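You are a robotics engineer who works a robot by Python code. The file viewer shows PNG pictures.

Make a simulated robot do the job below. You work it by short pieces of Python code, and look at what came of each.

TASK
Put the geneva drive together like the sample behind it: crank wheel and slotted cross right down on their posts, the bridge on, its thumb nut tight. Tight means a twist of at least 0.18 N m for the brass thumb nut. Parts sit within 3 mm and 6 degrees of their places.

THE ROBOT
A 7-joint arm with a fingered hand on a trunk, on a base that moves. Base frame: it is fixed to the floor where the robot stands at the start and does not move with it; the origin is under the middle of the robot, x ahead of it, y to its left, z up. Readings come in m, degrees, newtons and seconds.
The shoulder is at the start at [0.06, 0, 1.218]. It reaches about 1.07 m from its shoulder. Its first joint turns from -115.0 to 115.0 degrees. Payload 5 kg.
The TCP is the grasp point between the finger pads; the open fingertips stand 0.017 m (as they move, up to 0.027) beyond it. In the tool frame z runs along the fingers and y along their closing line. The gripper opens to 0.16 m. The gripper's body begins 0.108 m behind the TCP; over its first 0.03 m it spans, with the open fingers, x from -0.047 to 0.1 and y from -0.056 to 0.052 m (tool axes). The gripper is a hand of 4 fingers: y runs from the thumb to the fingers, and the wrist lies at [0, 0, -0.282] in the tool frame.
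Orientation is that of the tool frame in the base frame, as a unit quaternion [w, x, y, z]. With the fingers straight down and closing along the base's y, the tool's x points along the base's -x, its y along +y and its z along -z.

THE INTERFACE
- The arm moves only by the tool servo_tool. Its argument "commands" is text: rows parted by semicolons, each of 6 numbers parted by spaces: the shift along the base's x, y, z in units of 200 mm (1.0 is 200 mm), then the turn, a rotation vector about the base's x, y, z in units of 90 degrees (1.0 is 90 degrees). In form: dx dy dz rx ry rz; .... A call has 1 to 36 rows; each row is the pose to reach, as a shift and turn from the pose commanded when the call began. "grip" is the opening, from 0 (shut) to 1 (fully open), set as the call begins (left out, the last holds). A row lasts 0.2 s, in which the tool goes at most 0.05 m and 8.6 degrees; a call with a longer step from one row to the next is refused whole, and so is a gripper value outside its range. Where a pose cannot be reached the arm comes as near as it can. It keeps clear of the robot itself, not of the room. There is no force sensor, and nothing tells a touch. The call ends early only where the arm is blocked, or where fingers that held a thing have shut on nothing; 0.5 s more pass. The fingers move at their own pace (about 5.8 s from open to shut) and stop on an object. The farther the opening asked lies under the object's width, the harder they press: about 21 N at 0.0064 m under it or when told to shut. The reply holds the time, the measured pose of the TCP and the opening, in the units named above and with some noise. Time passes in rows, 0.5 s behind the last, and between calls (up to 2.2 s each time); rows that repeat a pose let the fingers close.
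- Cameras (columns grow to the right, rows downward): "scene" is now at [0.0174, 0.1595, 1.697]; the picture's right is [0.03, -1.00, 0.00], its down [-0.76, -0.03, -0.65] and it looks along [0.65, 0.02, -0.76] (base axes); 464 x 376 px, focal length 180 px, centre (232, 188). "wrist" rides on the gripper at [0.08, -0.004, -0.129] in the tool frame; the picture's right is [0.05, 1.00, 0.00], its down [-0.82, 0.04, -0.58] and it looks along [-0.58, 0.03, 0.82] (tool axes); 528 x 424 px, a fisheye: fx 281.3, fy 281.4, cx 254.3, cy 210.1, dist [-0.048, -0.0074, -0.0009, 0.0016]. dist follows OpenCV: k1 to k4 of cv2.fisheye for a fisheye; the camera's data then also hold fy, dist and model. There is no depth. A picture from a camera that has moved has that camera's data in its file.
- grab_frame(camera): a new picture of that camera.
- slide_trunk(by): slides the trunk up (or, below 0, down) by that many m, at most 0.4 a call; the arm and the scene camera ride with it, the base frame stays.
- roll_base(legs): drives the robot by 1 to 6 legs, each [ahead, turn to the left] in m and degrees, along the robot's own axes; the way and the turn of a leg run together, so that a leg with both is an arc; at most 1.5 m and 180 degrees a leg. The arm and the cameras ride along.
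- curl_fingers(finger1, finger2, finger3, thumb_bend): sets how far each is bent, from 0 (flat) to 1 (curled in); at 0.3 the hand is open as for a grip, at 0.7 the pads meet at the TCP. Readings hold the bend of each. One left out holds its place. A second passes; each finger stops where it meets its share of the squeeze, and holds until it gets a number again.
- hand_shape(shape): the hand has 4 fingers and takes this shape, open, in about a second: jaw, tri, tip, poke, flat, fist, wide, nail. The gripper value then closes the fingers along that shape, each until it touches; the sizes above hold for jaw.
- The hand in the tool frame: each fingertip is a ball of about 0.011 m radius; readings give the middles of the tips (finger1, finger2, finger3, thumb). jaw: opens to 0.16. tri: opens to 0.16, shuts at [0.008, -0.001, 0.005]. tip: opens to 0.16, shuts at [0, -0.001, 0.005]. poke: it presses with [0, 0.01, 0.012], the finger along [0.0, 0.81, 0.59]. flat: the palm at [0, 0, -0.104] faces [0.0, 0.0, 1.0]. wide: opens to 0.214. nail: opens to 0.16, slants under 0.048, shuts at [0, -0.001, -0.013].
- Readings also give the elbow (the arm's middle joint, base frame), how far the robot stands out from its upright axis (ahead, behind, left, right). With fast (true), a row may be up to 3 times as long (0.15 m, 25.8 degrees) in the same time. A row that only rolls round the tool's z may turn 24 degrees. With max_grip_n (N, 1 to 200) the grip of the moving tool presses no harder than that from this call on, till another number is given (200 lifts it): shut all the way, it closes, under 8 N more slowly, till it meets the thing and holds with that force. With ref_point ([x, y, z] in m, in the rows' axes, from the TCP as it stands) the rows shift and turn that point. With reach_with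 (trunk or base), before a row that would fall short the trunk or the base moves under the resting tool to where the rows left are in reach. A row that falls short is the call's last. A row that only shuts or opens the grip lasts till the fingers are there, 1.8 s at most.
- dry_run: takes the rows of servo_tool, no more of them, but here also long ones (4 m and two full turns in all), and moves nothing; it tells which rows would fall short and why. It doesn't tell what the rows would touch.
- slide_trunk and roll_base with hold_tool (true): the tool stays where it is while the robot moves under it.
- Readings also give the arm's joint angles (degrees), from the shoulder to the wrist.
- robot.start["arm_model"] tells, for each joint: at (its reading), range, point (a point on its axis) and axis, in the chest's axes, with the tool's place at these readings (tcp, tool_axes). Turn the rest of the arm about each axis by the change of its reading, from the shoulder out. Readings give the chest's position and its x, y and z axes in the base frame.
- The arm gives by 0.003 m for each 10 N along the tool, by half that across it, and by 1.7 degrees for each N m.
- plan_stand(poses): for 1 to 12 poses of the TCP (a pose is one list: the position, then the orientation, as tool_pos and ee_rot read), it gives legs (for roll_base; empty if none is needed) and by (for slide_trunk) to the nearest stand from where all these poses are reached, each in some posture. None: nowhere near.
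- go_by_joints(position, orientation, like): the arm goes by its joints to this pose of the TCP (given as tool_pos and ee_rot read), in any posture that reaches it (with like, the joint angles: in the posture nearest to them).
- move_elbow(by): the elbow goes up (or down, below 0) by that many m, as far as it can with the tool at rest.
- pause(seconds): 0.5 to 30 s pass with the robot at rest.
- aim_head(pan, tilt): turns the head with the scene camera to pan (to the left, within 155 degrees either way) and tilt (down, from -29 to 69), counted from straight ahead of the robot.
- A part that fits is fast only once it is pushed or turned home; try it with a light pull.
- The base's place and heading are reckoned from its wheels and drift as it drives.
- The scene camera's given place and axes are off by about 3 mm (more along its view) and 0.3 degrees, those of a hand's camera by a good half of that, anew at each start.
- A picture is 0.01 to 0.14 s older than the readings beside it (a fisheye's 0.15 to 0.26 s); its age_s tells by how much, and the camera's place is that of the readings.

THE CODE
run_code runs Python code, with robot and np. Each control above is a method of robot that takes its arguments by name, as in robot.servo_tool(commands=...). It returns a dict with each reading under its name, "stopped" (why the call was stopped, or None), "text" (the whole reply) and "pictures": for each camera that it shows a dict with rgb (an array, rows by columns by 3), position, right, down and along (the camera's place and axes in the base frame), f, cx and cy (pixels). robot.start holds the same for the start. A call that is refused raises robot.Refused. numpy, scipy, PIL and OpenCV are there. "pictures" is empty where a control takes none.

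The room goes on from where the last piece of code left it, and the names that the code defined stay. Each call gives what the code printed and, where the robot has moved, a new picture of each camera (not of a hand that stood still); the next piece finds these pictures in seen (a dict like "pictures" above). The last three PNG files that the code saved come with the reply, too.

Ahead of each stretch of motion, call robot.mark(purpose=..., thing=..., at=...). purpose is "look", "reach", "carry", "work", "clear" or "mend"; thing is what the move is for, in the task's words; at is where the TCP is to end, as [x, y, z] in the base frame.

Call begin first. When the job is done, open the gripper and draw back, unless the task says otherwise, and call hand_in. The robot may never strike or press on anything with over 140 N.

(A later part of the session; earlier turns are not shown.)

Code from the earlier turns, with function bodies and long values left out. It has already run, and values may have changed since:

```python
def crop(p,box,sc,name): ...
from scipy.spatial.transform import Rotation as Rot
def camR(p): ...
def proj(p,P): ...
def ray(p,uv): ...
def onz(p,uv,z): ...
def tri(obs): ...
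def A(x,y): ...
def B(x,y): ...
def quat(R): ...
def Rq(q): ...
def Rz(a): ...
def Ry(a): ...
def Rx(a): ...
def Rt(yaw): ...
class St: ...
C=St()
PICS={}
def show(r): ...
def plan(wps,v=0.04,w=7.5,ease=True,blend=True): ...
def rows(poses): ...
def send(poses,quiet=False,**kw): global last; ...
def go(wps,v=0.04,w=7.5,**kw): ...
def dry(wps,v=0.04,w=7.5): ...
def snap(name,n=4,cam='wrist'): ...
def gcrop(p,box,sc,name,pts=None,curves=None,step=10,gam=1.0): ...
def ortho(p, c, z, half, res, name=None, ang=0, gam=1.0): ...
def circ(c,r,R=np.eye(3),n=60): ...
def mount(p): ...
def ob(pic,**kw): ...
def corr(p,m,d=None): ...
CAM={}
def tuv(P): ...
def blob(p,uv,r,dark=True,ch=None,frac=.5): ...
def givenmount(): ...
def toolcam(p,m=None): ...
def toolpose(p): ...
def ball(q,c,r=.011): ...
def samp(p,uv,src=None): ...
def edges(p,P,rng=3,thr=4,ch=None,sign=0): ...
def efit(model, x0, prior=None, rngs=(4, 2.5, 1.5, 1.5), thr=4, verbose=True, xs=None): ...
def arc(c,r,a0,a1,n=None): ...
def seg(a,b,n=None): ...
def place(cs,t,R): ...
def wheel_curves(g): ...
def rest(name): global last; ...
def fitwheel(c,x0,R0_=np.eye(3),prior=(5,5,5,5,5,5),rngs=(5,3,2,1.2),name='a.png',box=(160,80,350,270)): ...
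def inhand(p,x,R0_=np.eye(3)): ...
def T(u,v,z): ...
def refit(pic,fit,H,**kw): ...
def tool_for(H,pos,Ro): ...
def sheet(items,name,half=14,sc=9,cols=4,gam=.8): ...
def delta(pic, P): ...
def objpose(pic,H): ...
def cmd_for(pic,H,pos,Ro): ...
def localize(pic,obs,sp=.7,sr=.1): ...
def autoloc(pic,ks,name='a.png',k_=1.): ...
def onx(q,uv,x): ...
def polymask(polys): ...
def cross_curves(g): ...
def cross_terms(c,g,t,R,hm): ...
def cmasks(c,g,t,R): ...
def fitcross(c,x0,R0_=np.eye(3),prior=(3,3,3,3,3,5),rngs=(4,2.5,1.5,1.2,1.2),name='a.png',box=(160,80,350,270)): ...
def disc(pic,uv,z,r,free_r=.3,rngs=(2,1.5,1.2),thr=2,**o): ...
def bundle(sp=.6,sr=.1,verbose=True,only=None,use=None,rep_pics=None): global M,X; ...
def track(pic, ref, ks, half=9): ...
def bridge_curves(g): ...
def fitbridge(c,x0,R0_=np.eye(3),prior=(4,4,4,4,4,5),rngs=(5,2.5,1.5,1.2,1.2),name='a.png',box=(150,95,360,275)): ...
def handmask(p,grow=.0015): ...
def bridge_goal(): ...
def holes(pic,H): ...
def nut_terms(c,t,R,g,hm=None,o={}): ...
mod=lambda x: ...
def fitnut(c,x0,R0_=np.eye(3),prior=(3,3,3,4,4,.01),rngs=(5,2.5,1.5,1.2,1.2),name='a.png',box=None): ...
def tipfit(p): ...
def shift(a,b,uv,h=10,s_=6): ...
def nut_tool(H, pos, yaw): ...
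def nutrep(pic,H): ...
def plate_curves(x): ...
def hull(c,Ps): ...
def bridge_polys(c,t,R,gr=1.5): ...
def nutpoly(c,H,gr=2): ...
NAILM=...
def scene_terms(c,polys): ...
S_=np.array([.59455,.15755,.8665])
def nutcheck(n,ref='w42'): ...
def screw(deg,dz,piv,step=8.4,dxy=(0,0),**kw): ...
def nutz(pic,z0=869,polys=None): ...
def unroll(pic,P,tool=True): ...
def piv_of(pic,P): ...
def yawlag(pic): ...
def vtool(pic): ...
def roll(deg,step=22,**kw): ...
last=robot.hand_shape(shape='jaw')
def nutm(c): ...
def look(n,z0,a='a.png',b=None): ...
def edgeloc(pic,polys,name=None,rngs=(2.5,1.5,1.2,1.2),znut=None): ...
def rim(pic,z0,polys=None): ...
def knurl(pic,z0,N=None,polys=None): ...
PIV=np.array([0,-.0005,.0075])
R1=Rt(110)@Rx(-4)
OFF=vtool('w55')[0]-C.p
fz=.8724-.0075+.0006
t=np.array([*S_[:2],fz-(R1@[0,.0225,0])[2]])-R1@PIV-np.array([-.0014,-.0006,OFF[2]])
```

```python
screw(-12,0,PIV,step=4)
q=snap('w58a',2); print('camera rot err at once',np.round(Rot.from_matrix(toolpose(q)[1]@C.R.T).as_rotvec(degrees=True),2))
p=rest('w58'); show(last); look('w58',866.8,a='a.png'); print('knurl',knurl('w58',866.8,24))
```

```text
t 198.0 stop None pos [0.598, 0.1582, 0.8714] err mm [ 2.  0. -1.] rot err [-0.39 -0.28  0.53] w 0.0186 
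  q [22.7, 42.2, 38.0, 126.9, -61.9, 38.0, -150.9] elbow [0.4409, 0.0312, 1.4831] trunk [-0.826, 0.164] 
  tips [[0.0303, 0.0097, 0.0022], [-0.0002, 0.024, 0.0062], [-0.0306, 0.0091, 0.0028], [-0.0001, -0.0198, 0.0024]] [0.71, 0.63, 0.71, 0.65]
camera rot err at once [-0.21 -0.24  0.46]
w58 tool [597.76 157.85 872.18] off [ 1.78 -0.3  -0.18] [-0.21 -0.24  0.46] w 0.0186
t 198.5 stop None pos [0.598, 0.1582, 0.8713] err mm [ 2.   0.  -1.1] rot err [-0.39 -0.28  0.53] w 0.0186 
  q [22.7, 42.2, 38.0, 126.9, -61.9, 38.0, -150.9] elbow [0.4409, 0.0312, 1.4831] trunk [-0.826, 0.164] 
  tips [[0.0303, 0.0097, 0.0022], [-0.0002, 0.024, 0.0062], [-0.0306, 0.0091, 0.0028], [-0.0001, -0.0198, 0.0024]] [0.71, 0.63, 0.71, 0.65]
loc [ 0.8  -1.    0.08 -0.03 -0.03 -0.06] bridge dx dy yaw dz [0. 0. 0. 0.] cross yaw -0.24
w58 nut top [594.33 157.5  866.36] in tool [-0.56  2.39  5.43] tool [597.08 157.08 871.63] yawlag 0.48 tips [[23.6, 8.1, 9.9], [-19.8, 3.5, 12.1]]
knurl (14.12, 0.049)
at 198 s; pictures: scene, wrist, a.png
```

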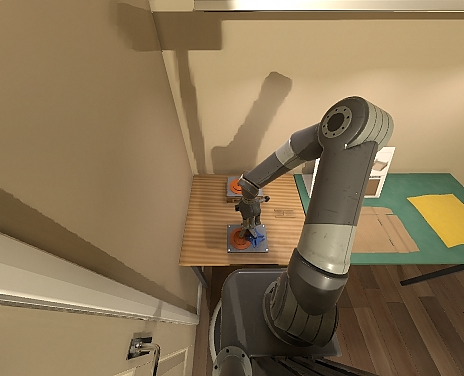

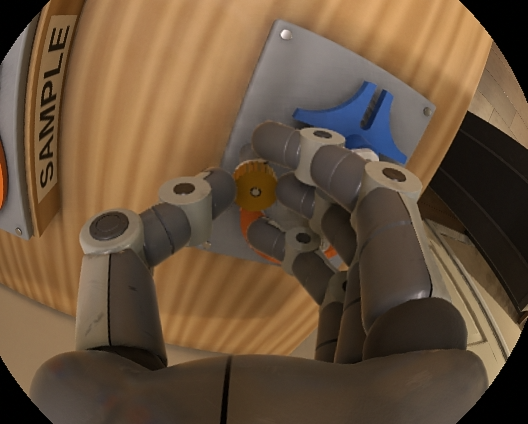

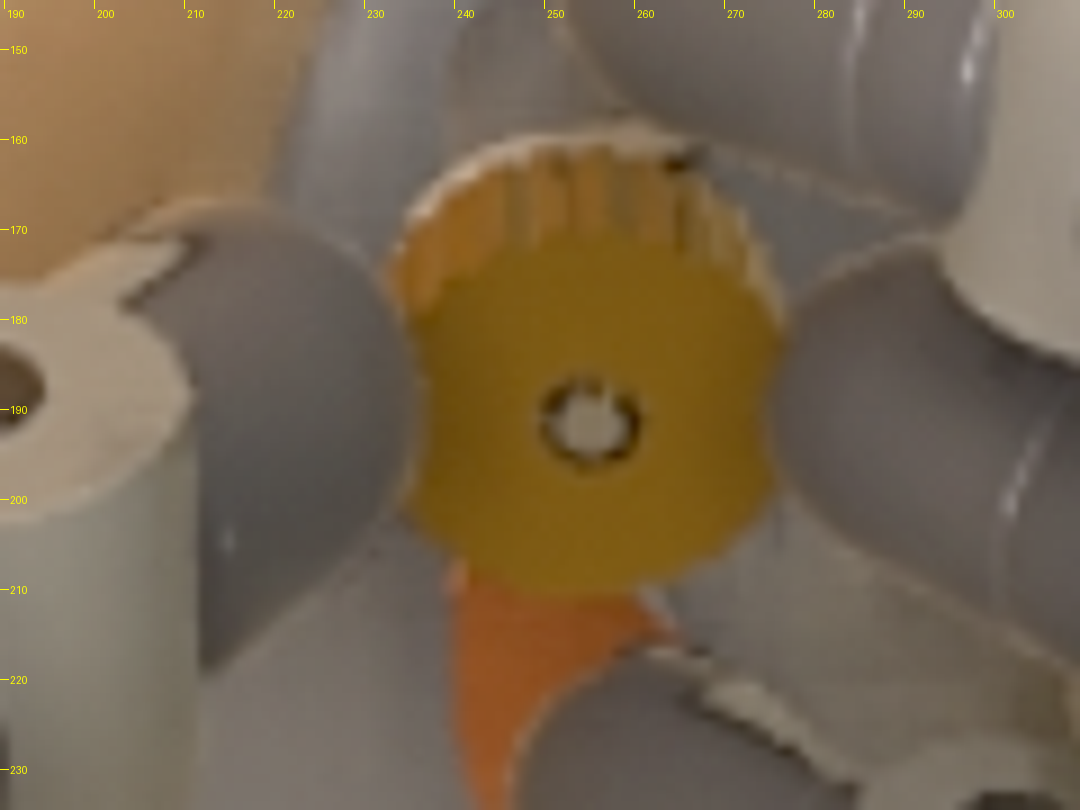

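```python
screw(-20,0,PIV,step=5)
p=rest('w59'); look('w59',866.6,a='a.png'); print('knurl',knurl('w59',866.6,24),'expected if it follows',(14.12-20)%15)
```

```text
t 199.8 stop None pos [0.5976, 0.1565, 0.8702] err mm [ 1.6 -1.6 -2.2] rot err [-0.07 -0.13  0.18] w 0.0181 
  q [21.9, 41.2, 35.8, 127.1, -56.8, 35.3, -134.6] elbow [0.4418, 0.0386, 1.4871] trunk [-0.826, 0.164] 
  tips [[0.0303, 0.0097, 0.0022], [-0.0002, 0.024, 0.0062], [-0.0306, 0.0091, 0.0028], [-0.0001, -0.0198, 0.0024]] [0.71, 0.63, 0.71, 0.65]
w59 tool [597.53 156.99 872.22] off [ 1.55 -1.15 -0.14] [-0.18 -0.2   0.18] w 0.0166
loc [ 0.3  -0.71 -0.13 -0.04 -0.01 -0.06] bridge dx dy yaw dz [ 0.68  0.42 -0.22 -0.05] cross yaw 0.1
w59 nut top [594.64 157.54 866.56] in tool [-0.23  2.32  5.59] tool [597.12 156.51 871.99] yawlag 0.22 tips [[23.0, 8.2, 9.6], [-20.3, 5.2, 12.0]]
knurl (9.6, 0.036) expected if it follows 9.12
at 200 s; pictures: scene, wrist, a.png
```

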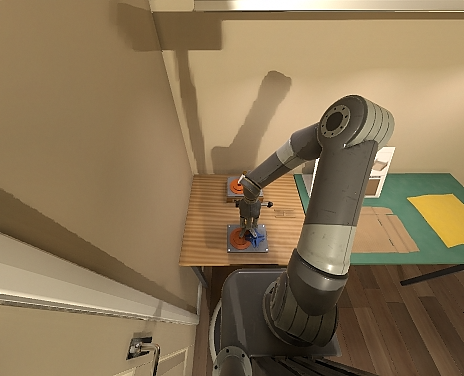

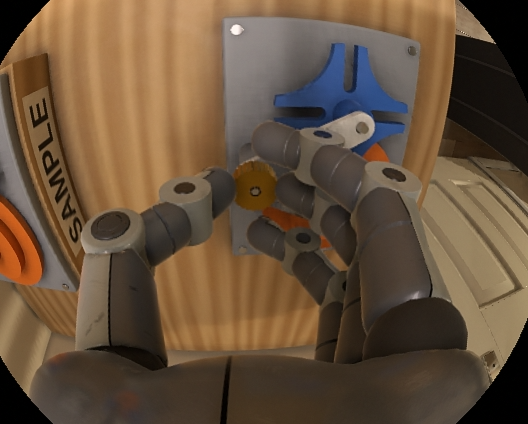

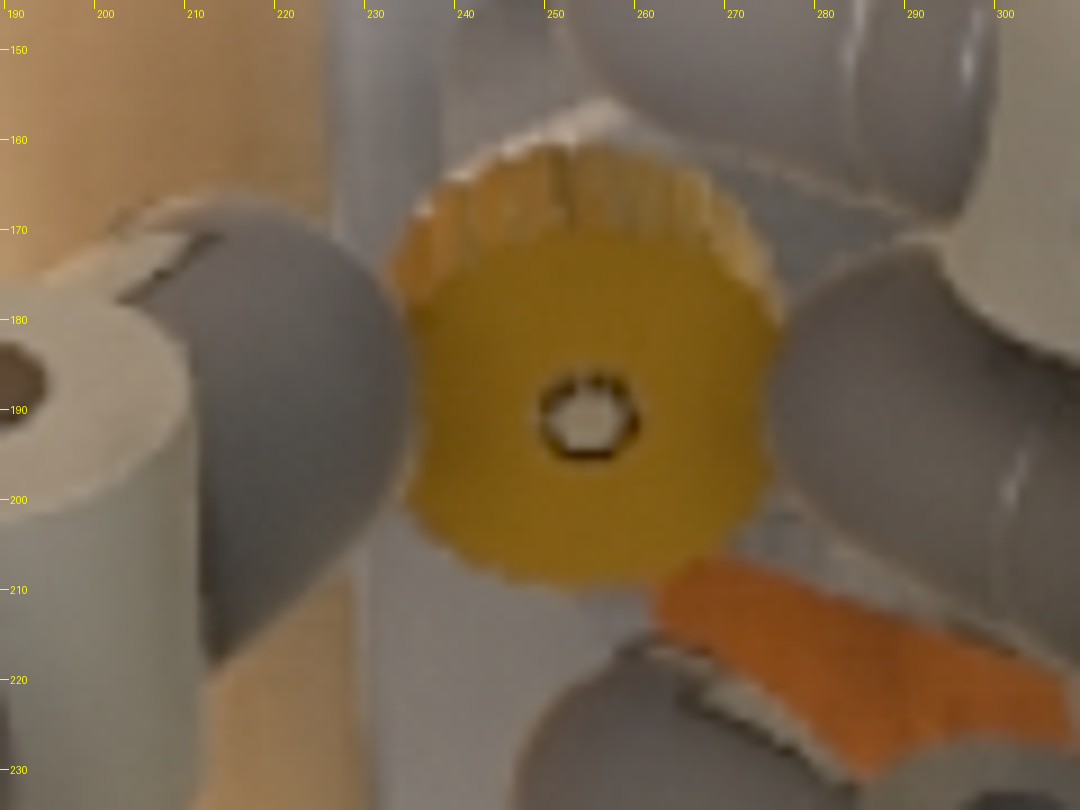

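```python
screw(-82,0,PIV)
p=rest('w60'); look('w60',866.5,a='a.png'); print('knurl',knurl('w60',866.5,24),'expected if it follows',(9.6-82)%15)
```

```text
t 203.0 stop None pos [0.5946, 0.1568, 0.8718] err mm [-1.3 -1.3 -0.6] rot err [ 0.13 -0.13  0.13] w 0.0161 
  q [11.3, 35.2, 20.9, 130.8, -32.2, 20.2, -68.1] elbow [0.4365, 0.0838, 1.5112] trunk [-0.826, 0.164] 
  tips [[0.0295, 0.0112, 0.0032], [0.0002, 0.0228, 0.0069], [-0.0301, 0.0103, 0.0042], [0.0002, -0.0209, 0.0045]] [0.7, 0.64, 0.71, 0.66]
w60 tool [595.17 156.58 872.68] off [-0.78 -1.55  0.32] [-0.06 -0.1   0.2 ] w 0.0166
loc [-0.59  0.11  0.27 -0.01  0.05  0.15] bridge dx dy yaw dz [0.68 0.86 0.26 0.16] cross yaw 0.15
w60 nut top [594.55 157.56 866.26] in tool [1.08 0.82 6.31] tool [595.38 156.13 872.5 ] yawlag 0.1 tips [[22.3, 8.4, 10.4], [-23.3, 5.1, 13.3]]
knurl (9.4, 0.062) expected if it follows 2.5999999999999943
at 204 s; pictures: scene, wrist, a.png
```

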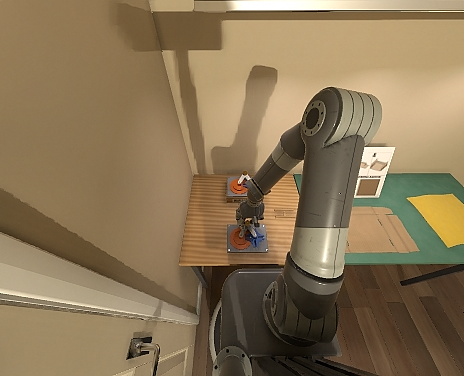

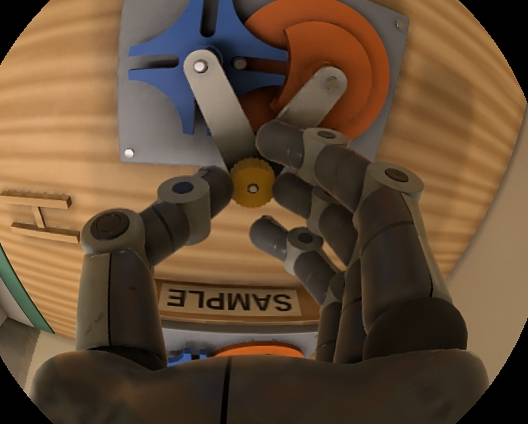

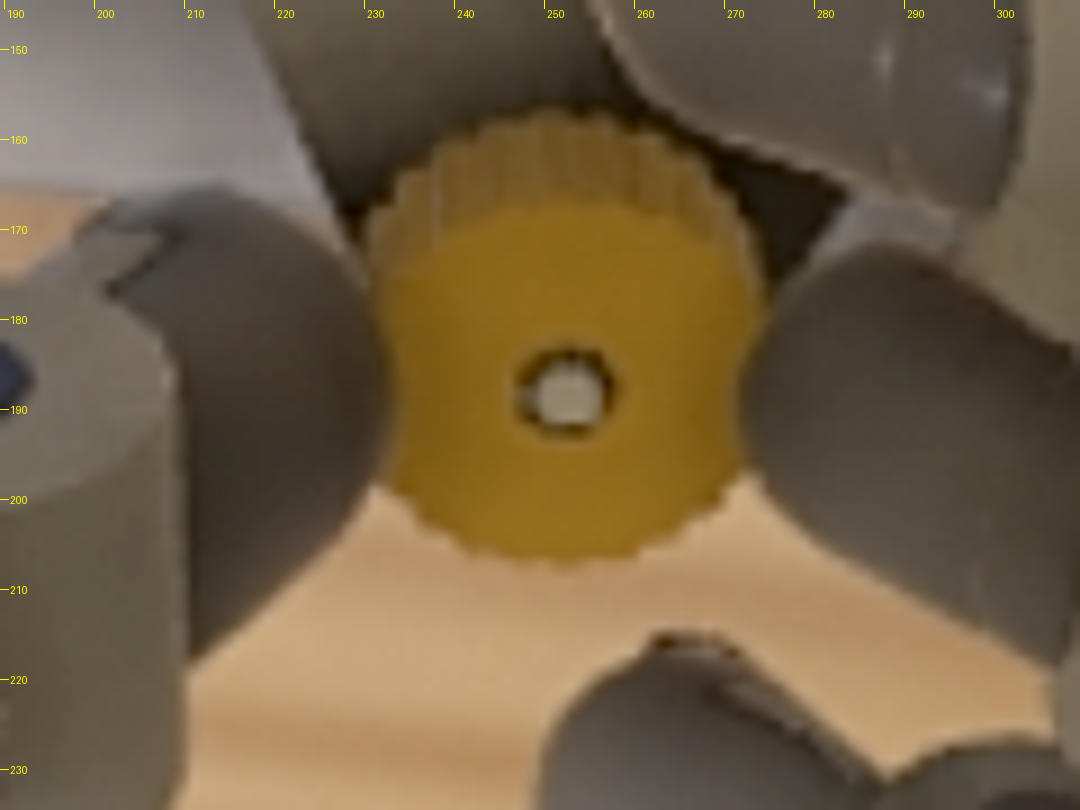

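```python
screw(-6,0,PIV,step=3)
p=rest('w61'); look('w61',866.3,a='a.png'); print('knurl',knurl('w61',866.3,24),'expected if it follows',(9.4-6)%15)
```

```text
t 204.5 stop None pos [0.5944, 0.1572, 0.8723] err mm [-1.5 -0.9 -0.1] rot err [ 0.03 -0.14  0.12] w 0.0165 
  q [9.8, 34.6, 19.4, 131.2, -30.0, 19.2, -63.5] elbow [0.4365, 0.092, 1.5107] trunk [-0.826, 0.164] 
  tips [[0.0294, 0.0122, 0.0039], [0.0002, 0.0223, 0.0072], [-0.0304, 0.0112, 0.0035], [-0.0001, -0.0218, 0.0034]] [0.7, 0.64, 0.7, 0.66]
w61 tool [594.96 155.33 871.73] off [-0.98 -2.8  -0.64] [-0.19 -0.04  0.13] w 0.0165
loc [ 0.69  0.7  -0.68  0.02  0.14  0.17] bridge dx dy yaw dz [0.71 0.94 0.24 0.09] cross yaw 0.02
w61 nut top [594.57 157.7  866.32] in tool [1.12 0.68 6.46] tool [595.33 156.31 872.72] yawlag 0.07 tips [[22.1, 8.2, 10.4], [-22.7, 5.7, 12.7]]
knurl (3.53, 0.057) expected if it follows 3.4000000000000004
at 205 s; pictures: scene, wrist, a.png
```

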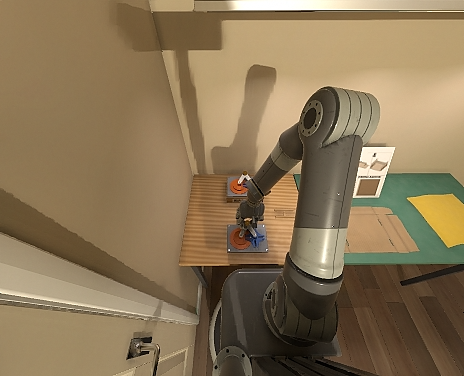

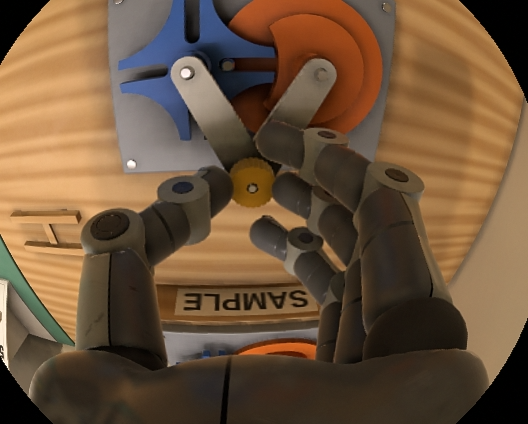

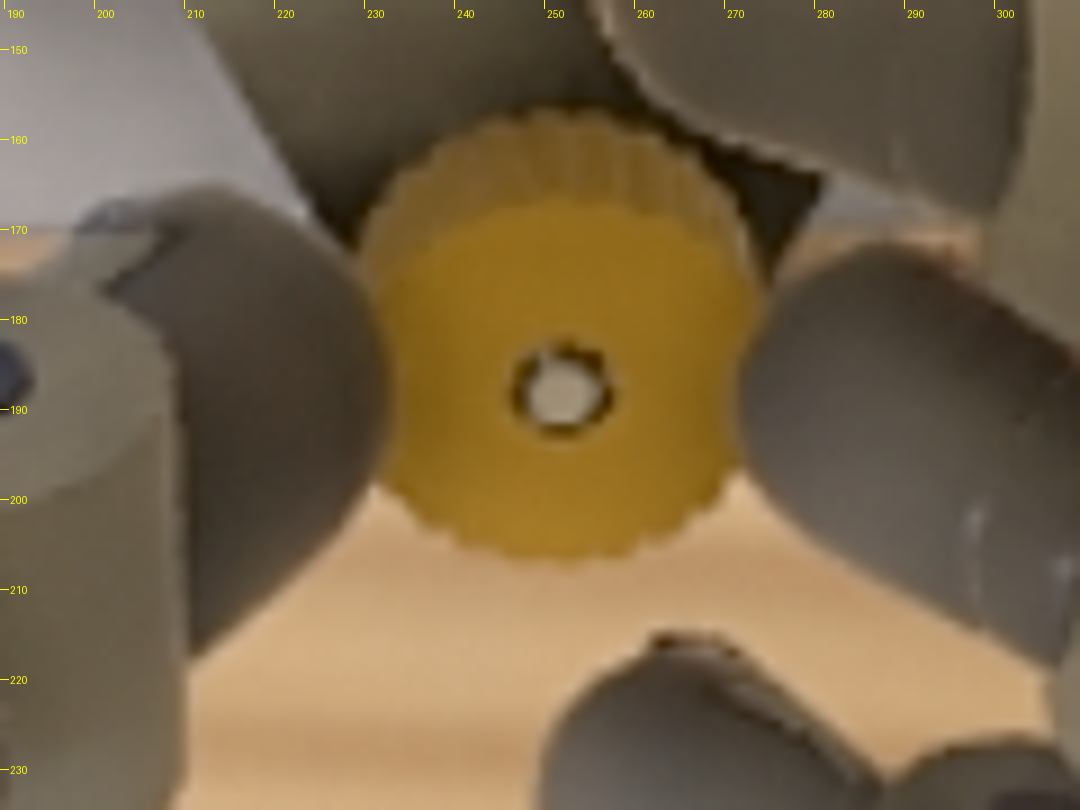

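```python
def lean_pose(yaw,tilt=4.6,dz=0):
    R1=Rt(yaw)@Rx(-tilt)
    return np.array([*S_[:2],fz+dz-(R1@[0,.0225,0])[2]])-R1@PIV-np.array([-.0009,-.0008,-.0007]),R1
def regrip(y0,y1,**kw):
    send([(C.p,C.R)],grip=.034/.16,quiet=True)
    n=int(np.ceil((y1-y0)/8.3)); ys=np.linspace(y0,y1,n+1)[1:]
    send([lean_pose(y,dz=.0015) for y in ys]+[lean_pose(y1,**kw)],quiet=True)
    send([(C.p,C.R)]*2,grip=.012/.16,quiet=True)
regrip(-16,112)
screw(-128,0,PIV)
p=rest('w62'); look('w62',866,a='a.png'); print('knurl',knurl('w62',866,24),'expected if it follows',(3.5-128)%15)
```

```text
t 215.5 stop None pos [0.5939, 0.1554, 0.8715] err mm [-1.5 -2.9 -0.4] rot err [-0.2  -0.02 -0.12] w 0.0168 
  q [11.0, 34.9, 20.2, 131.3, -30.7, 18.9, -62.9] elbow [0.4337, 0.089, 1.5121] trunk [-0.826, 0.164] 
  tips [[0.0295, 0.0112, 0.0036], [0.0, 0.0228, 0.0072], [-0.0297, 0.0094, 0.0039], [-0.0002, -0.0205, 0.0043]] [0.7, 0.63, 0.71, 0.65]
w62 tool [595.55 155.02 871.41] off [ 0.13 -3.23 -0.51] [-0.29 -0.2  -0.07] w 0.0168
loc [-0.07 -0.33 -0.76  0.04  0.1   0.15] bridge dx dy yaw dz [0.58 1.17 0.24 0.11] cross yaw 0.01
w62 nut top [594.56 157.64 865.99] in tool [0.9  1.64 5.94] tool [594.82 155.37 871.79] yawlag -0.13 tips [[23.3, 8.3, 10.4], [-22.4, 4.5, 13.3]]
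knurl (2.34, 0.06) expected if it follows 10.5
at 216 s; pictures: scene, wrist, a.png
```

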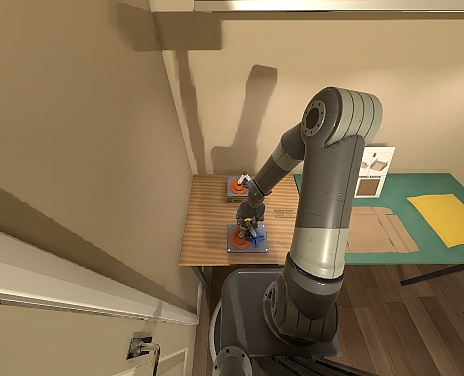

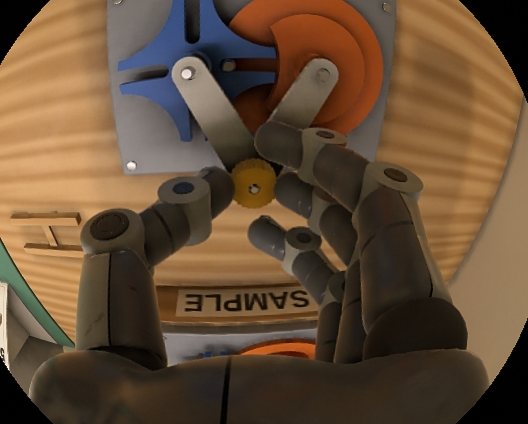

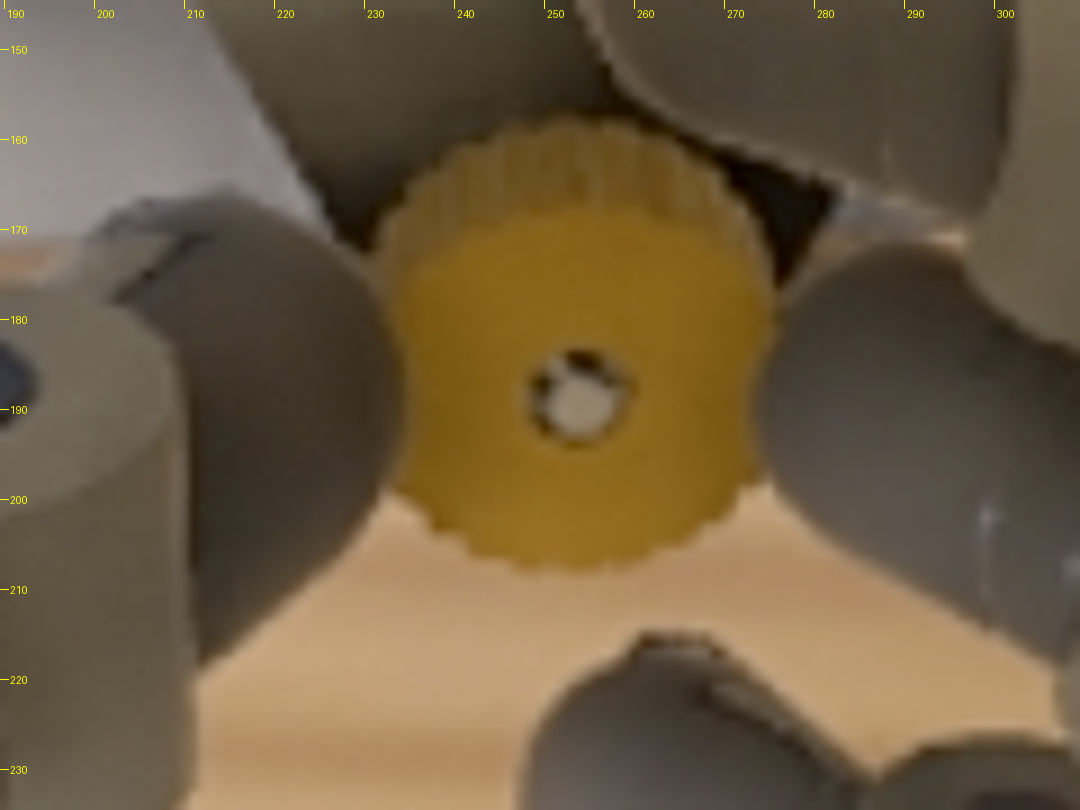

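```python
regrip(-16,112)
screw(-122,0,PIV)
p=rest('w63'); look('w63',865.7,a='a.png'); print('knurl',knurl('w63',865.7,24),'expected if it follows',(2.34-122+7)%15)
```

```text
t 226.0 stop None pos [0.5953, 0.1559, 0.8723] err mm [-0.1 -2.3  0.4] rot err [-0.24 -0.17  0.35] w 0.0168 
  q [12.5, 35.4, 21.9, 130.8, -33.5, 20.2, -67.5] elbow [0.4346, 0.0816, 1.5126] trunk [-0.826, 0.164] 
  tips [[0.0302, 0.0131, 0.0037], [0.0, 0.023, 0.0067], [-0.03, 0.012, 0.0042], [-0.0004, -0.0205, 0.004]] [0.7, 0.63, 0.7, 0.66]
w63 tool [595.61 155.02 870.33] off [ 0.18 -3.23 -1.59] [-0.37 -0.1   0.35] w 0.0168
loc [ 0.45  2.04 -0.52 -0.01  0.09  0.17] bridge dx dy yaw dz [0.64 1.13 0.27 0.11] cross yaw 0.09
w63 nut top [594.55 157.49 865.9 ] in tool [2.82 1.11 6.2 ] tool [597.05 155.45 872.  ] yawlag 0.26 tips [[23.1, 8.6, 10.4], [-21.8, 5.4, 12.5]]
knurl (10.31, 0.069) expected if it follows 7.340000000000003
at 226 s; pictures: scene, wrist, a.png
```

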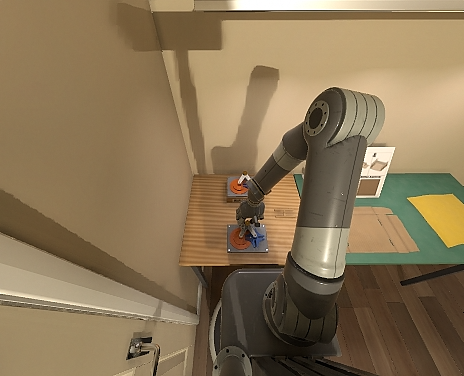

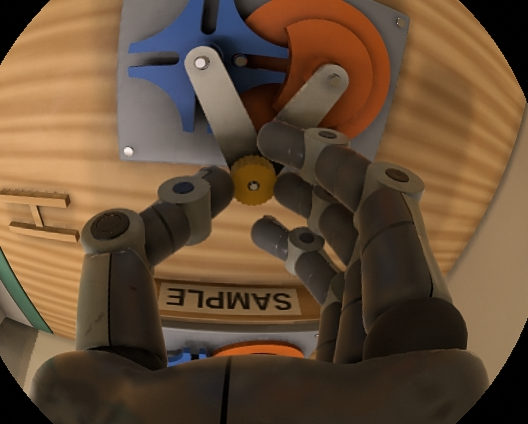

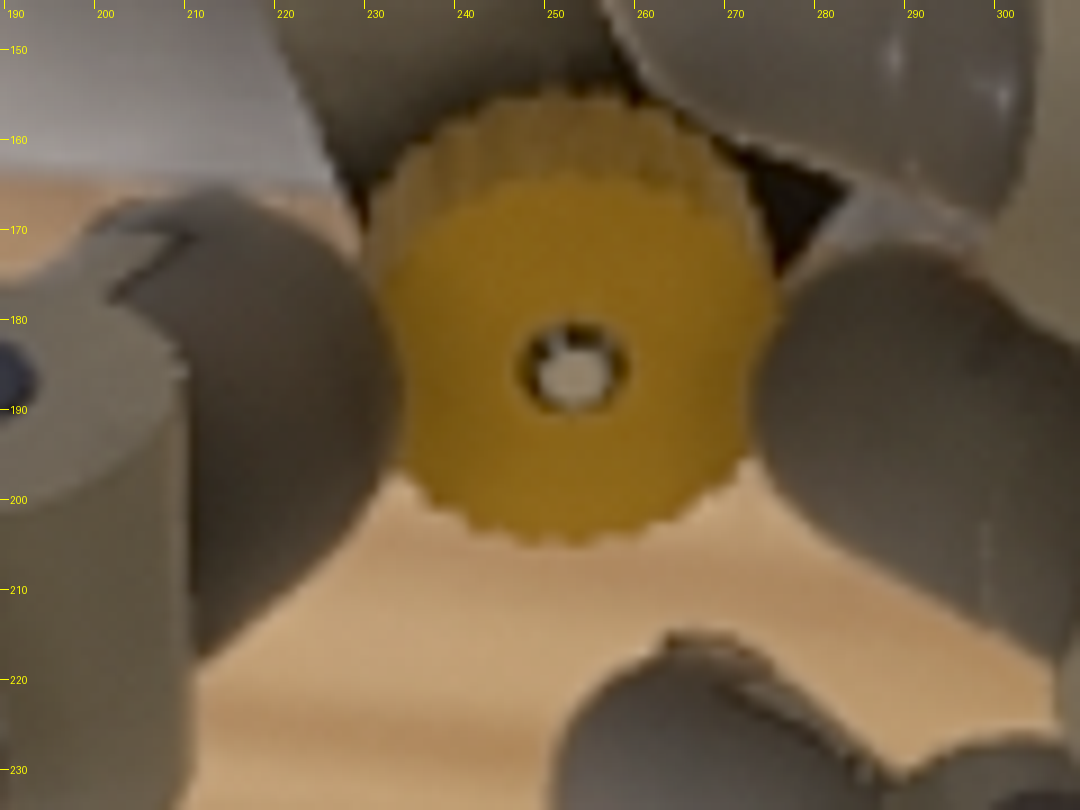

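```python
screw(-6,0,PIV,step=3)
p=rest('w64'); look('w64',865.7,a='a.png'); print('knurl',knurl('w64',865.7,24),'expected if it follows',(10.31-6)%15)
```

```text
t 227.3 stop None pos [0.5979, 0.1549, 0.8714] err mm [ 2.5 -3.4 -0.5] rot err [-0.24 -0.26  0.34] w 0.0167 
  q [11.6, 35.1, 20.8, 130.9, -31.2, 19.3, -63.2] elbow [0.4334, 0.083, 1.5149] trunk [-0.826, 0.164] 
  tips [[0.0294, 0.0124, 0.004], [0.0005, 0.0212, 0.0072], [-0.03, 0.012, 0.0042], [-0.0004, -0.0205, 0.004]] [0.7, 0.64, 0.7, 0.66]
w64 tool [596.85 154.56 872.47] off [ 1.43 -3.7   0.55] [-0.18 -0.25  0.41] w 0.0167
loc [ 0.69  1.06  0.74 -0.    0.1   0.15] bridge dx dy yaw dz [0.58 1.2  0.28 0.13] cross yaw 0.06
w64 nut top [594.57 157.72 865.97] in tool [4.34 0.86 6.66] tool [598.33 155.22 872.56] yawlag 0.35 tips [[22.0, 8.2, 10.3], [-22.8, 5.1, 13.0]]
knurl (9.96, 0.073) expected if it follows 4.3100000000000005
at 228 s; pictures: scene, wrist, a.png
```

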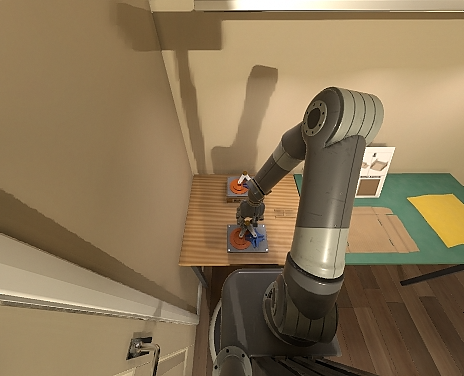

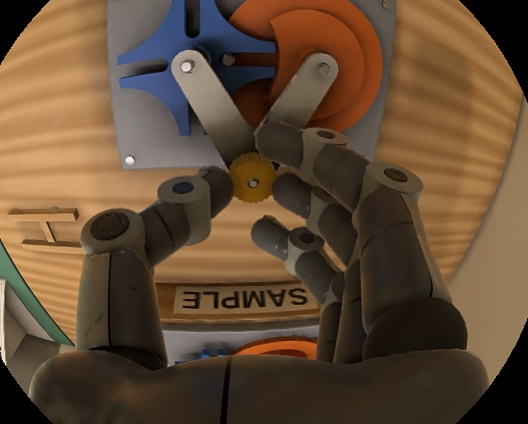

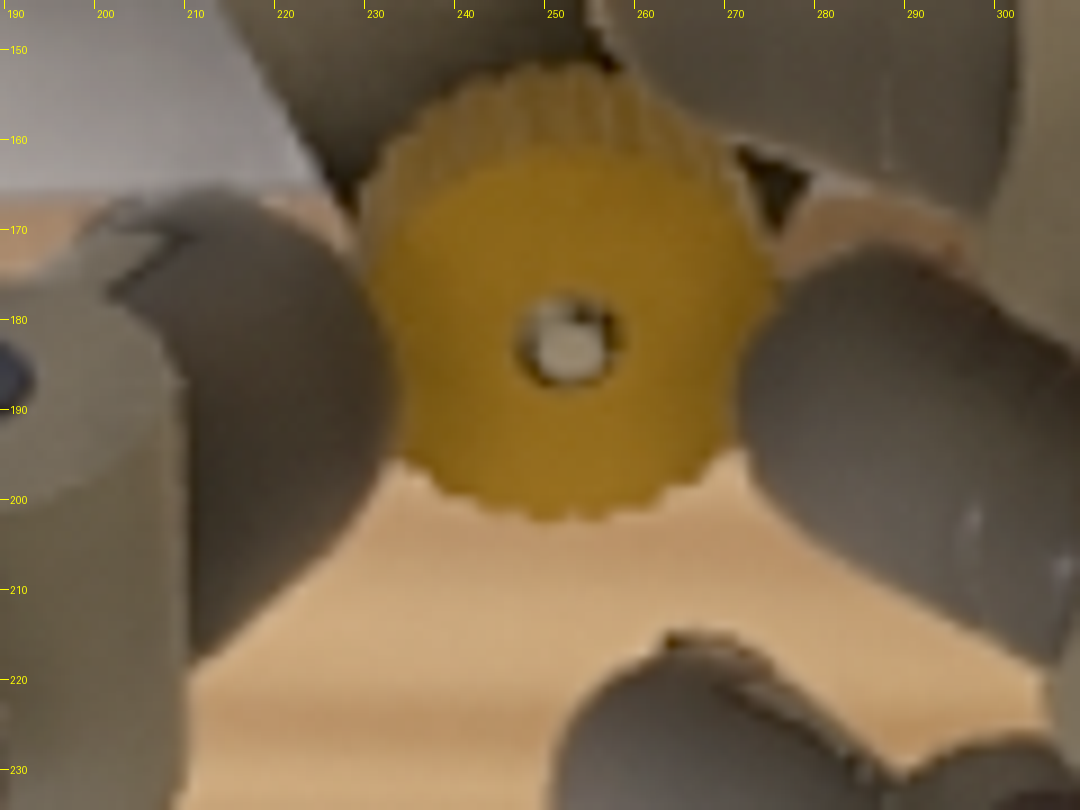

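```python
d=C.R[:,0]*.003
screw(-3,-.001,PIV,step=1,dxy=d[:2])
p=rest('w65'); look('w65',865.8,a='a.png'); print('knurl',knurl('w65',865.8,24))
for n in('w60','w61','w62','w63','w64','w65'):
    t,R=vtool(n); q=PICS[n]; print(n,'give in tool axes',np.round(q['cR'].T@(t-q['cp'])*1e3,2),'turn',np.round(Rot.from_matrix(R@q['cR'].T).as_rotvec(degrees=True),2))
```

```text
t 228.9 stop None pos [0.5973, 0.1547, 0.8715] err mm [ 4.8 -4.4  0.6] rot err [-0.36 -0.35  0.43] w 0.0168 
  q [10.2, 34.6, 19.5, 131.6, -30.3, 18.1, -60.3] elbow [0.4363, 0.0916, 1.5161] trunk [-0.826, 0.164] 
  tips [[0.0294, 0.0124, 0.004], [-0.0004, 0.0231, 0.0067], [-0.03, 0.012, 0.0042], [-0.0004, -0.0205, 0.004]] [0.7, 0.64, 0.7, 0.66]
w65 tool [595.87 155.84 872.01] off [ 3.34 -3.24  1.1 ] [-0.3  -0.46  0.35] w 0.0168
loc [-0.56  1.15  0.51  0.03  0.07  0.07] bridge dx dy yaw dz [-0.59  0.77  0.25 -0.12] cross yaw -0.0
w65 nut top [594.55 157.58 865.93] in tool [3.04 1.06 6.35] tool [596.89 155.15 872.2 ] yawlag 0.33 tips [[22.2, 8.3, 10.3], [-22.8, 5.2, 13.0]]
knurl (9.94, 0.07)
w60 give in tool axes [ 0.21 -2.05 -0.29] turn [ 0.08 -0.12  0.1 ]
w61 give in tool axes [ 0.09 -1.89 -0.49] turn [ 0.02 -0.07  0.07]
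w62 give in tool axes [-0.22 -2.93 -0.11] turn [-0.12 -0.19 -0.13]
w63 give in tool axes [-2.08 -2.46 -0.29] turn [-0.2  -0.13  0.26]
w64 give in tool axes [-3.64 -2.05 -0.81] turn [-0.02 -0.29  0.35]
w65 give in tool axes [-5.39 -2.19 -1.47] turn [-0.2  -0.46  0.33]
at 229 s; pictures: scene, wrist, a.png
```

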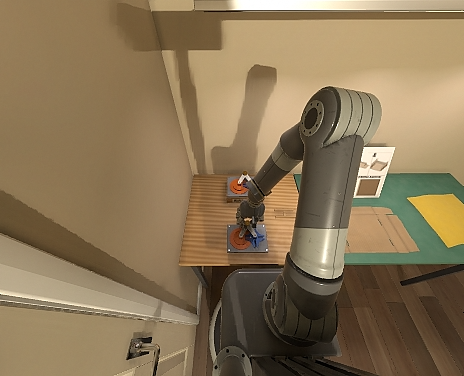

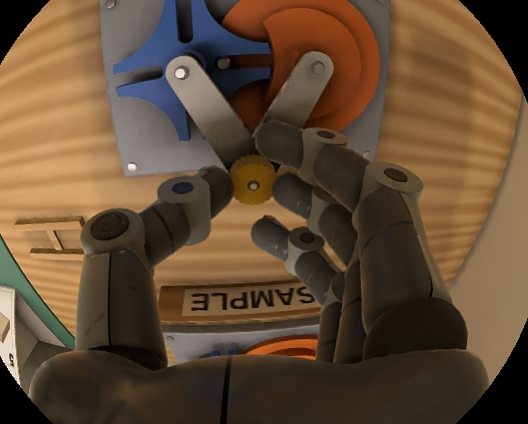

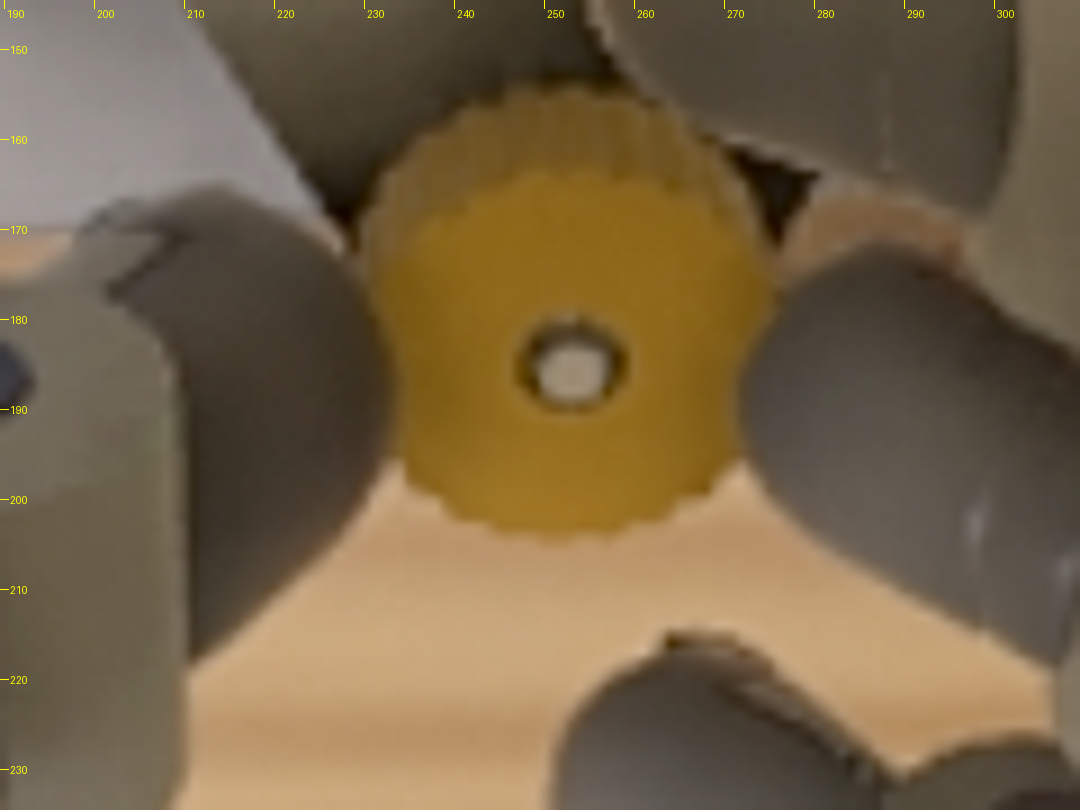

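```python
t,R=lean_pose(-19,dz=.002)
send([(t,R)],grip=.034/.16,quiet=True)
last=robot.hand_shape(shape='tip')
zt=.8697+.0005; dz=zt-lean_pose(0)[0][2]
ps=[lean_pose(y,dz=.002) for y in np.linspace(-19,0,20)[1:]]+[lean_pose(0,dz=a) for a in(.001,0,dz/2,dz)]
send(ps,grip=.034/.16)
p=rest('w66'); look('w66',865.8,a='a.png'); print('knurl',knurl('w66',865.8,24))
def give(n):
    t,R=vtool(n); q=PICS[n]; print(n,'give in tool axes',np.round(q['cR'].T@(t-q['cp'])*1e3,2),'turn',np.round(Rot.from_matrix(R@q['cR'].T).as_rotvec(degrees=True),2))
give('w66')
```

```text
t 235.9 stop None pos [0.5946, 0.1577, 0.87] err mm [-0.9 -0.5 -0.2] rot err [-0.13 -0.01  0.34] w 0.0339 
  q [14.8, 36.6, 24.6, 130.1, -37.1, 22.3, -75.3] elbow [0.4384, 0.0701, 1.5081] trunk [-0.826, 0.164] 
  tips [[0.0299, 0.122, -0.0129], [0.0, 0.028, 0.0058], [-0.0302, 0.1248, -0.0145], [0.0008, -0.0295, 0.0036]] [0.03, 0.61, 0.01, 0.62]
w66 tool [595.77 157.01 870.41] off [ 0.32 -1.23  0.21] [-0.14 -0.05  0.32] w 0.0339
loc [ 0.71  0.06  0.26 -0.04  0.03  0.13] bridge dx dy yaw dz [0.62 1.09 0.25 0.24] cross yaw 0.03
w66 nut top [594.54 157.6  866.11] in tool [ 1.46 -0.57  4.2 ] tool [596.   157.84 870.35] yawlag 0.22 tips [[27.3, 7.9, 9.9], [-30.4, 5.9, 12.4]]
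knurl (10.48, 0.046)
w66 give in tool axes [-0.55 -0.39 -0.18] turn [-0.04 -0.07  0.22]
at 236 s; pictures: scene, wrist, a.png
```

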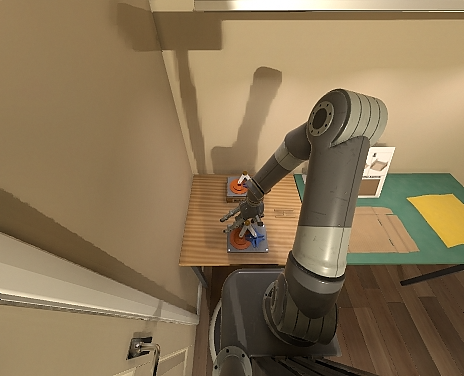

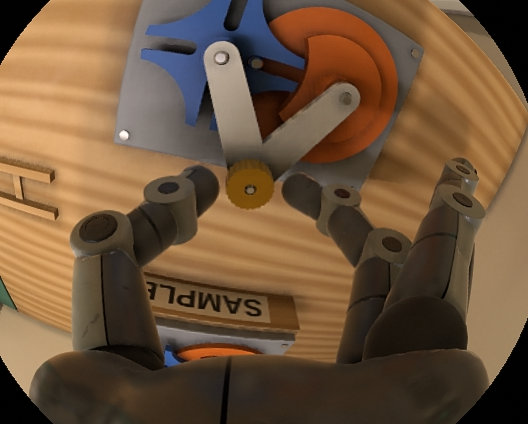

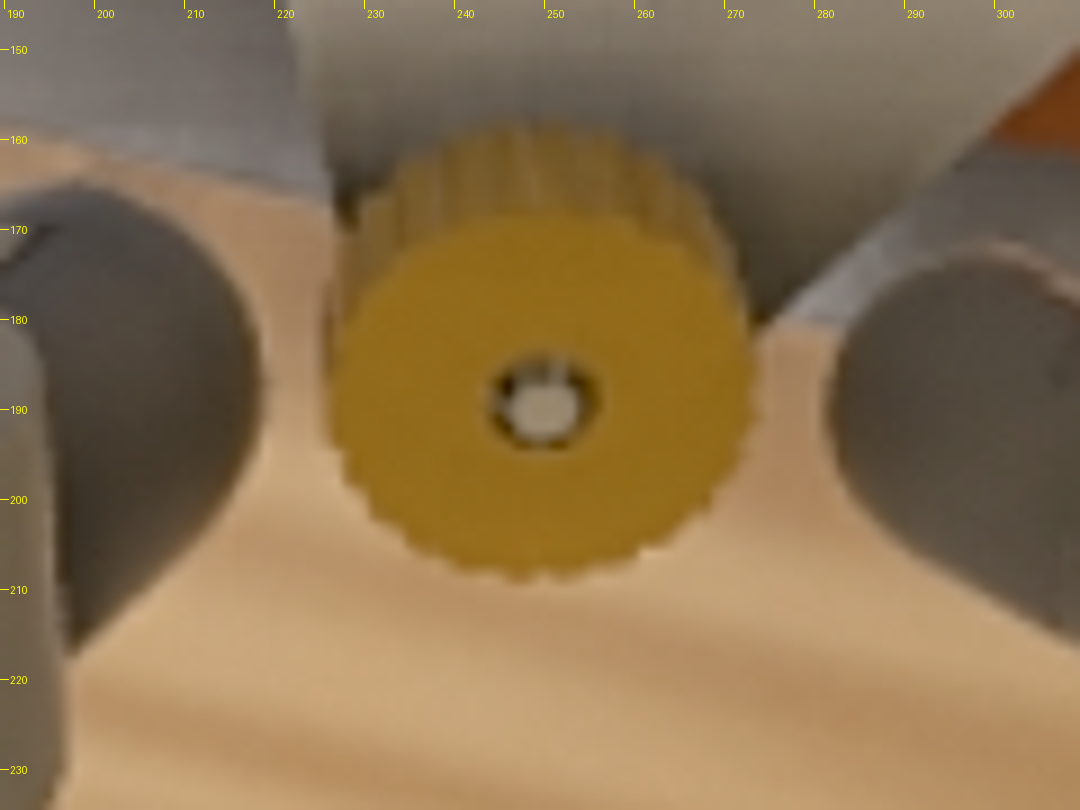

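```python
t=C.p+C.R[:,0]*.0011
send([(t,C.R)]*2,grip=.012/.16,max_grip_n=200)
screw(-12,0,PIV,step=3)
p=rest('w67'); show(last); look('w67',865.8,a='a.png'); print('knurl',knurl('w67',865.8,24)); give('w67')
```

```text
t 237.3 stop None pos [0.5948, 0.1586, 0.8686] err mm [ 0.4  0.4 -1.6] rot err [-0.01 -0.01  0.23] w 0.0241 
  q [14.8, 36.5, 24.6, 130.2, -37.0, 22.1, -75.1] elbow [0.4384, 0.0701, 1.5081] trunk [-0.826, 0.164] 
  tips [[0.0302, 0.1195, -0.0093], [0.0002, 0.0219, 0.0061], [-0.03, 0.1232, -0.0131], [0.0008, -0.0238, 0.004]] [0.06, 0.64, 0.03, 0.64]
t 238.6 stop None pos [0.5954, 0.158, 0.8693] err mm [ 1.1 -0.2 -0.9] rot err [ 0.11 -0.12  0.39] w 0.0237 
  q [12.5, 35.8, 21.8, 131.0, -32.8, 19.4, -66.0] elbow [0.4356, 0.0807, 1.5093] trunk [-0.826, 0.164] 
  tips [[0.0301, 0.1027, 0.002], [-0.0006, 0.021, 0.0061], [-0.0298, 0.1012, 0.002], [-0.0002, -0.0233, 0.0026]] [0.19, 0.65, 0.22, 0.64]
w67 tool [594.9  157.43 869.3 ] off [ 0.57 -0.82 -0.9 ] [ 0.08 -0.16  0.53] w 0.0237
t 239.1 stop None pos [0.5954, 0.158, 0.8693] err mm [ 1.1 -0.2 -0.9] rot err [ 0.11 -0.12  0.39] w 0.0237 
  q [12.5, 35.8, 21.8, 131.0, -32.8, 19.4, -66.0] elbow [0.4356, 0.0807, 1.5093] trunk [-0.826, 0.164] 
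  tips [[0.0301, 0.1027, 0.002], [-0.0006, 0.021, 0.0061], [-0.0299, 0.1004, 0.0033], [-0.0002, -0.0233, 0.0026]] [0.19, 0.65, 0.23, 0.64]
loc [ 0.14  0.76  0.41 -0.01  0.12  0.16] bridge dx dy yaw dz [0.57 1.21 0.27 0.12] cross yaw 0.04
w67 nut top [594.56 157.78 865.83] in tool [ 1.25 -0.55  3.58] tool [595.82 157.77 869.45] yawlag 0.48 tips [[21.3, 7.8, 11.2], [-25.0, 3.9, 13.5]]
knurl (4.16, 0.068)
w67 give in tool axes [-1.56 -0.22  0.74] turn [ 0.27 -0.19  0.48]
at 239 s; pictures: scene, wrist, a.png
```

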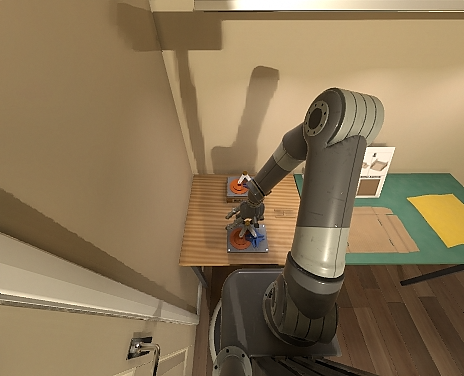

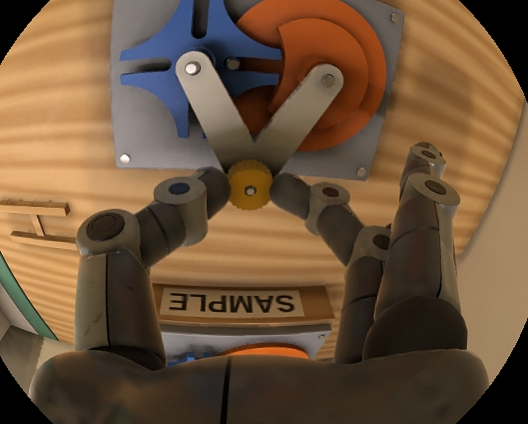

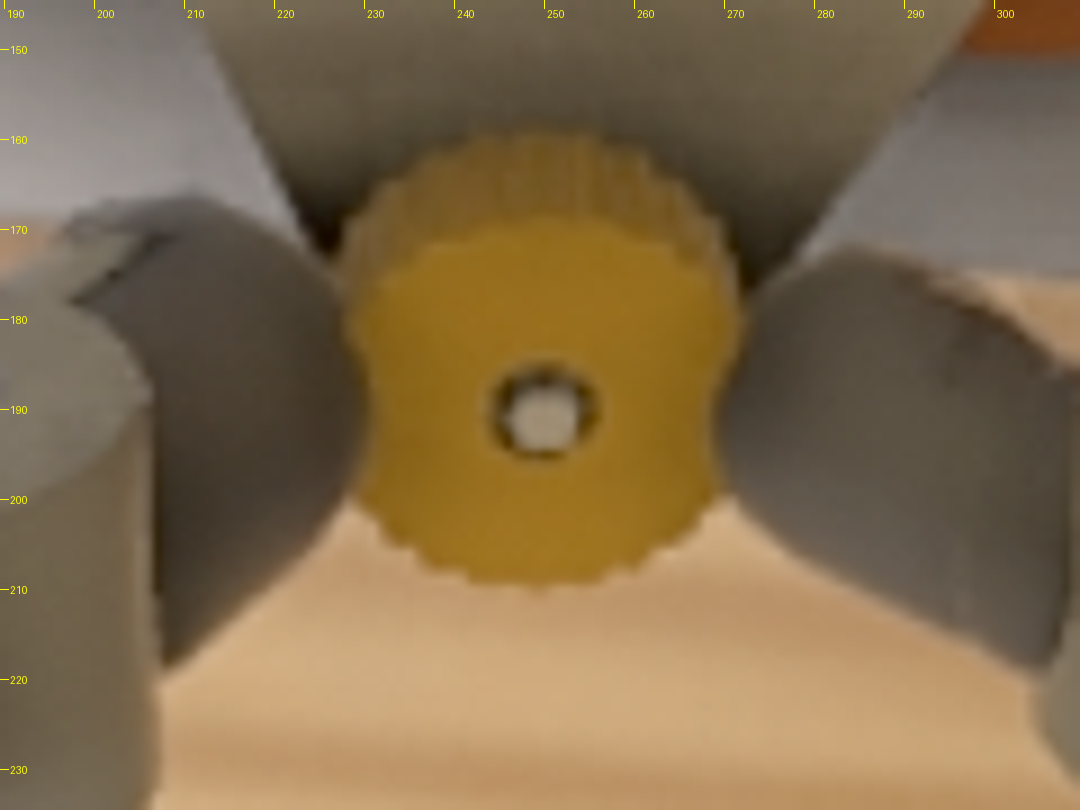

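```python
screw(-6,0,PIV,step=3)
p=rest('w68'); show(last); look('w68',865.8,a='b.png'); print('knurl',knurl('w68',865.8,24)); give('w68')
robot.mark(purpose='clear',thing='brass thumb nut',at=[.58,.17,.98])
send([(C.p,C.R)],grip=.04/.16,quiet=True)
p=rest('w69'); show(last); look('w69',865.8,a='a.png'); print('knurl',knurl('w69',865.8,24)); give('w69')
```

```text
t 239.9 stop None pos [0.5958, 0.1578, 0.8695] err mm [ 1.5 -0.5 -0.7] rot err [-0.15 -0.43  0.6 ] w 0.0237 
  q [10.8, 35.1, 20.0, 131.5, -30.7, 17.9, -61.0] elbow [0.4359, 0.086, 1.5119] trunk [-0.826, 0.164] 
  tips [[0.0301, 0.1027, 0.002], [-0.0006, 0.021, 0.0061], [-0.0292, 0.0993, 0.0031], [-0.0002, -0.0233, 0.0026]] [0.19, 0.65, 0.23, 0.64]
w68 tool [594.63 158.39 869.33] off [ 0.31  0.14 -0.87] [-0.04 -0.38  0.53] w 0.0237
t 240.4 stop None pos [0.5957, 0.1578, 0.8695] err mm [ 1.4 -0.5 -0.7] rot err [-0.15 -0.43  0.6 ] w 0.0237 
  q [10.8, 35.1, 20.0, 131.5, -30.7, 17.9, -61.0] elbow [0.4359, 0.086, 1.5119] trunk [-0.826, 0.164] 
  tips [[0.0301, 0.1027, 0.002], [-0.0006, 0.021, 0.0061], [-0.0292, 0.0993, 0.0031], [-0.0002, -0.0233, 0.0026]] [0.19, 0.65, 0.23, 0.64]
loc [-0.83  1.77  0.75  0.04  0.15  0.07] bridge dx dy yaw dz [0.58 1.2  0.27 0.08] cross yaw 0.0
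w68 nut top [594.58 157.74 865.88] in tool [ 1.68 -0.59  3.74] tool [596.25 157.5  869.66] yawlag 0.56 tips [[21.0, 7.4, 10.7], [-24.3, 4.5, 12.9]]
knurl (0.59, 0.059)
w68 give in tool axes [-2.06 -0.16  0.53] turn [ 0.12 -0.39  0.56]
w69 tool [595.9 156.8 869.7] off [ 1.58 -1.46 -0.5 ] [-0.   -0.37  0.05] w 0.0413
t 242.4 stop None pos [0.595, 0.1582, 0.8715] err mm [ 0.7 -0.1  1.3] rot err [-0.01 -0.32  0.14] w 0.0413 
  q [10.8, 35.0, 20.1, 131.6, -30.4, 18.0, -60.8] elbow [0.4351, 0.0842, 1.5129] trunk [-0.826, 0.164] 
  tips [[0.0294, 0.1254, -0.0147], [0.0, 0.03, 0.0053], [-0.0297, 0.125, -0.015], [-0.0002, -0.0317, 0.0038]] [0.01, 0.6, 0.02, 0.6]
loc [ 0.5  -0.25 -1.04  0.05  0.14  0.08] bridge dx dy yaw dz [0.58 1.19 0.25 0.08] cross yaw 0.01
w69 nut top [594.57 157.71 865.93] in tool [ 0.6  -0.71  4.41] tool [595.22 157.84 870.39] yawlag 0.07 tips [[30.2, 7.9, 10.4], [-32.9, 5.2, 12.3]]
knurl (1.37, 0.041)
w69 give in tool axes [-0.99 -0.09 -0.2 ] turn [ 0.17 -0.36  0.07]
at 242 s; pictures: scene, wrist, b.png, a.png
```

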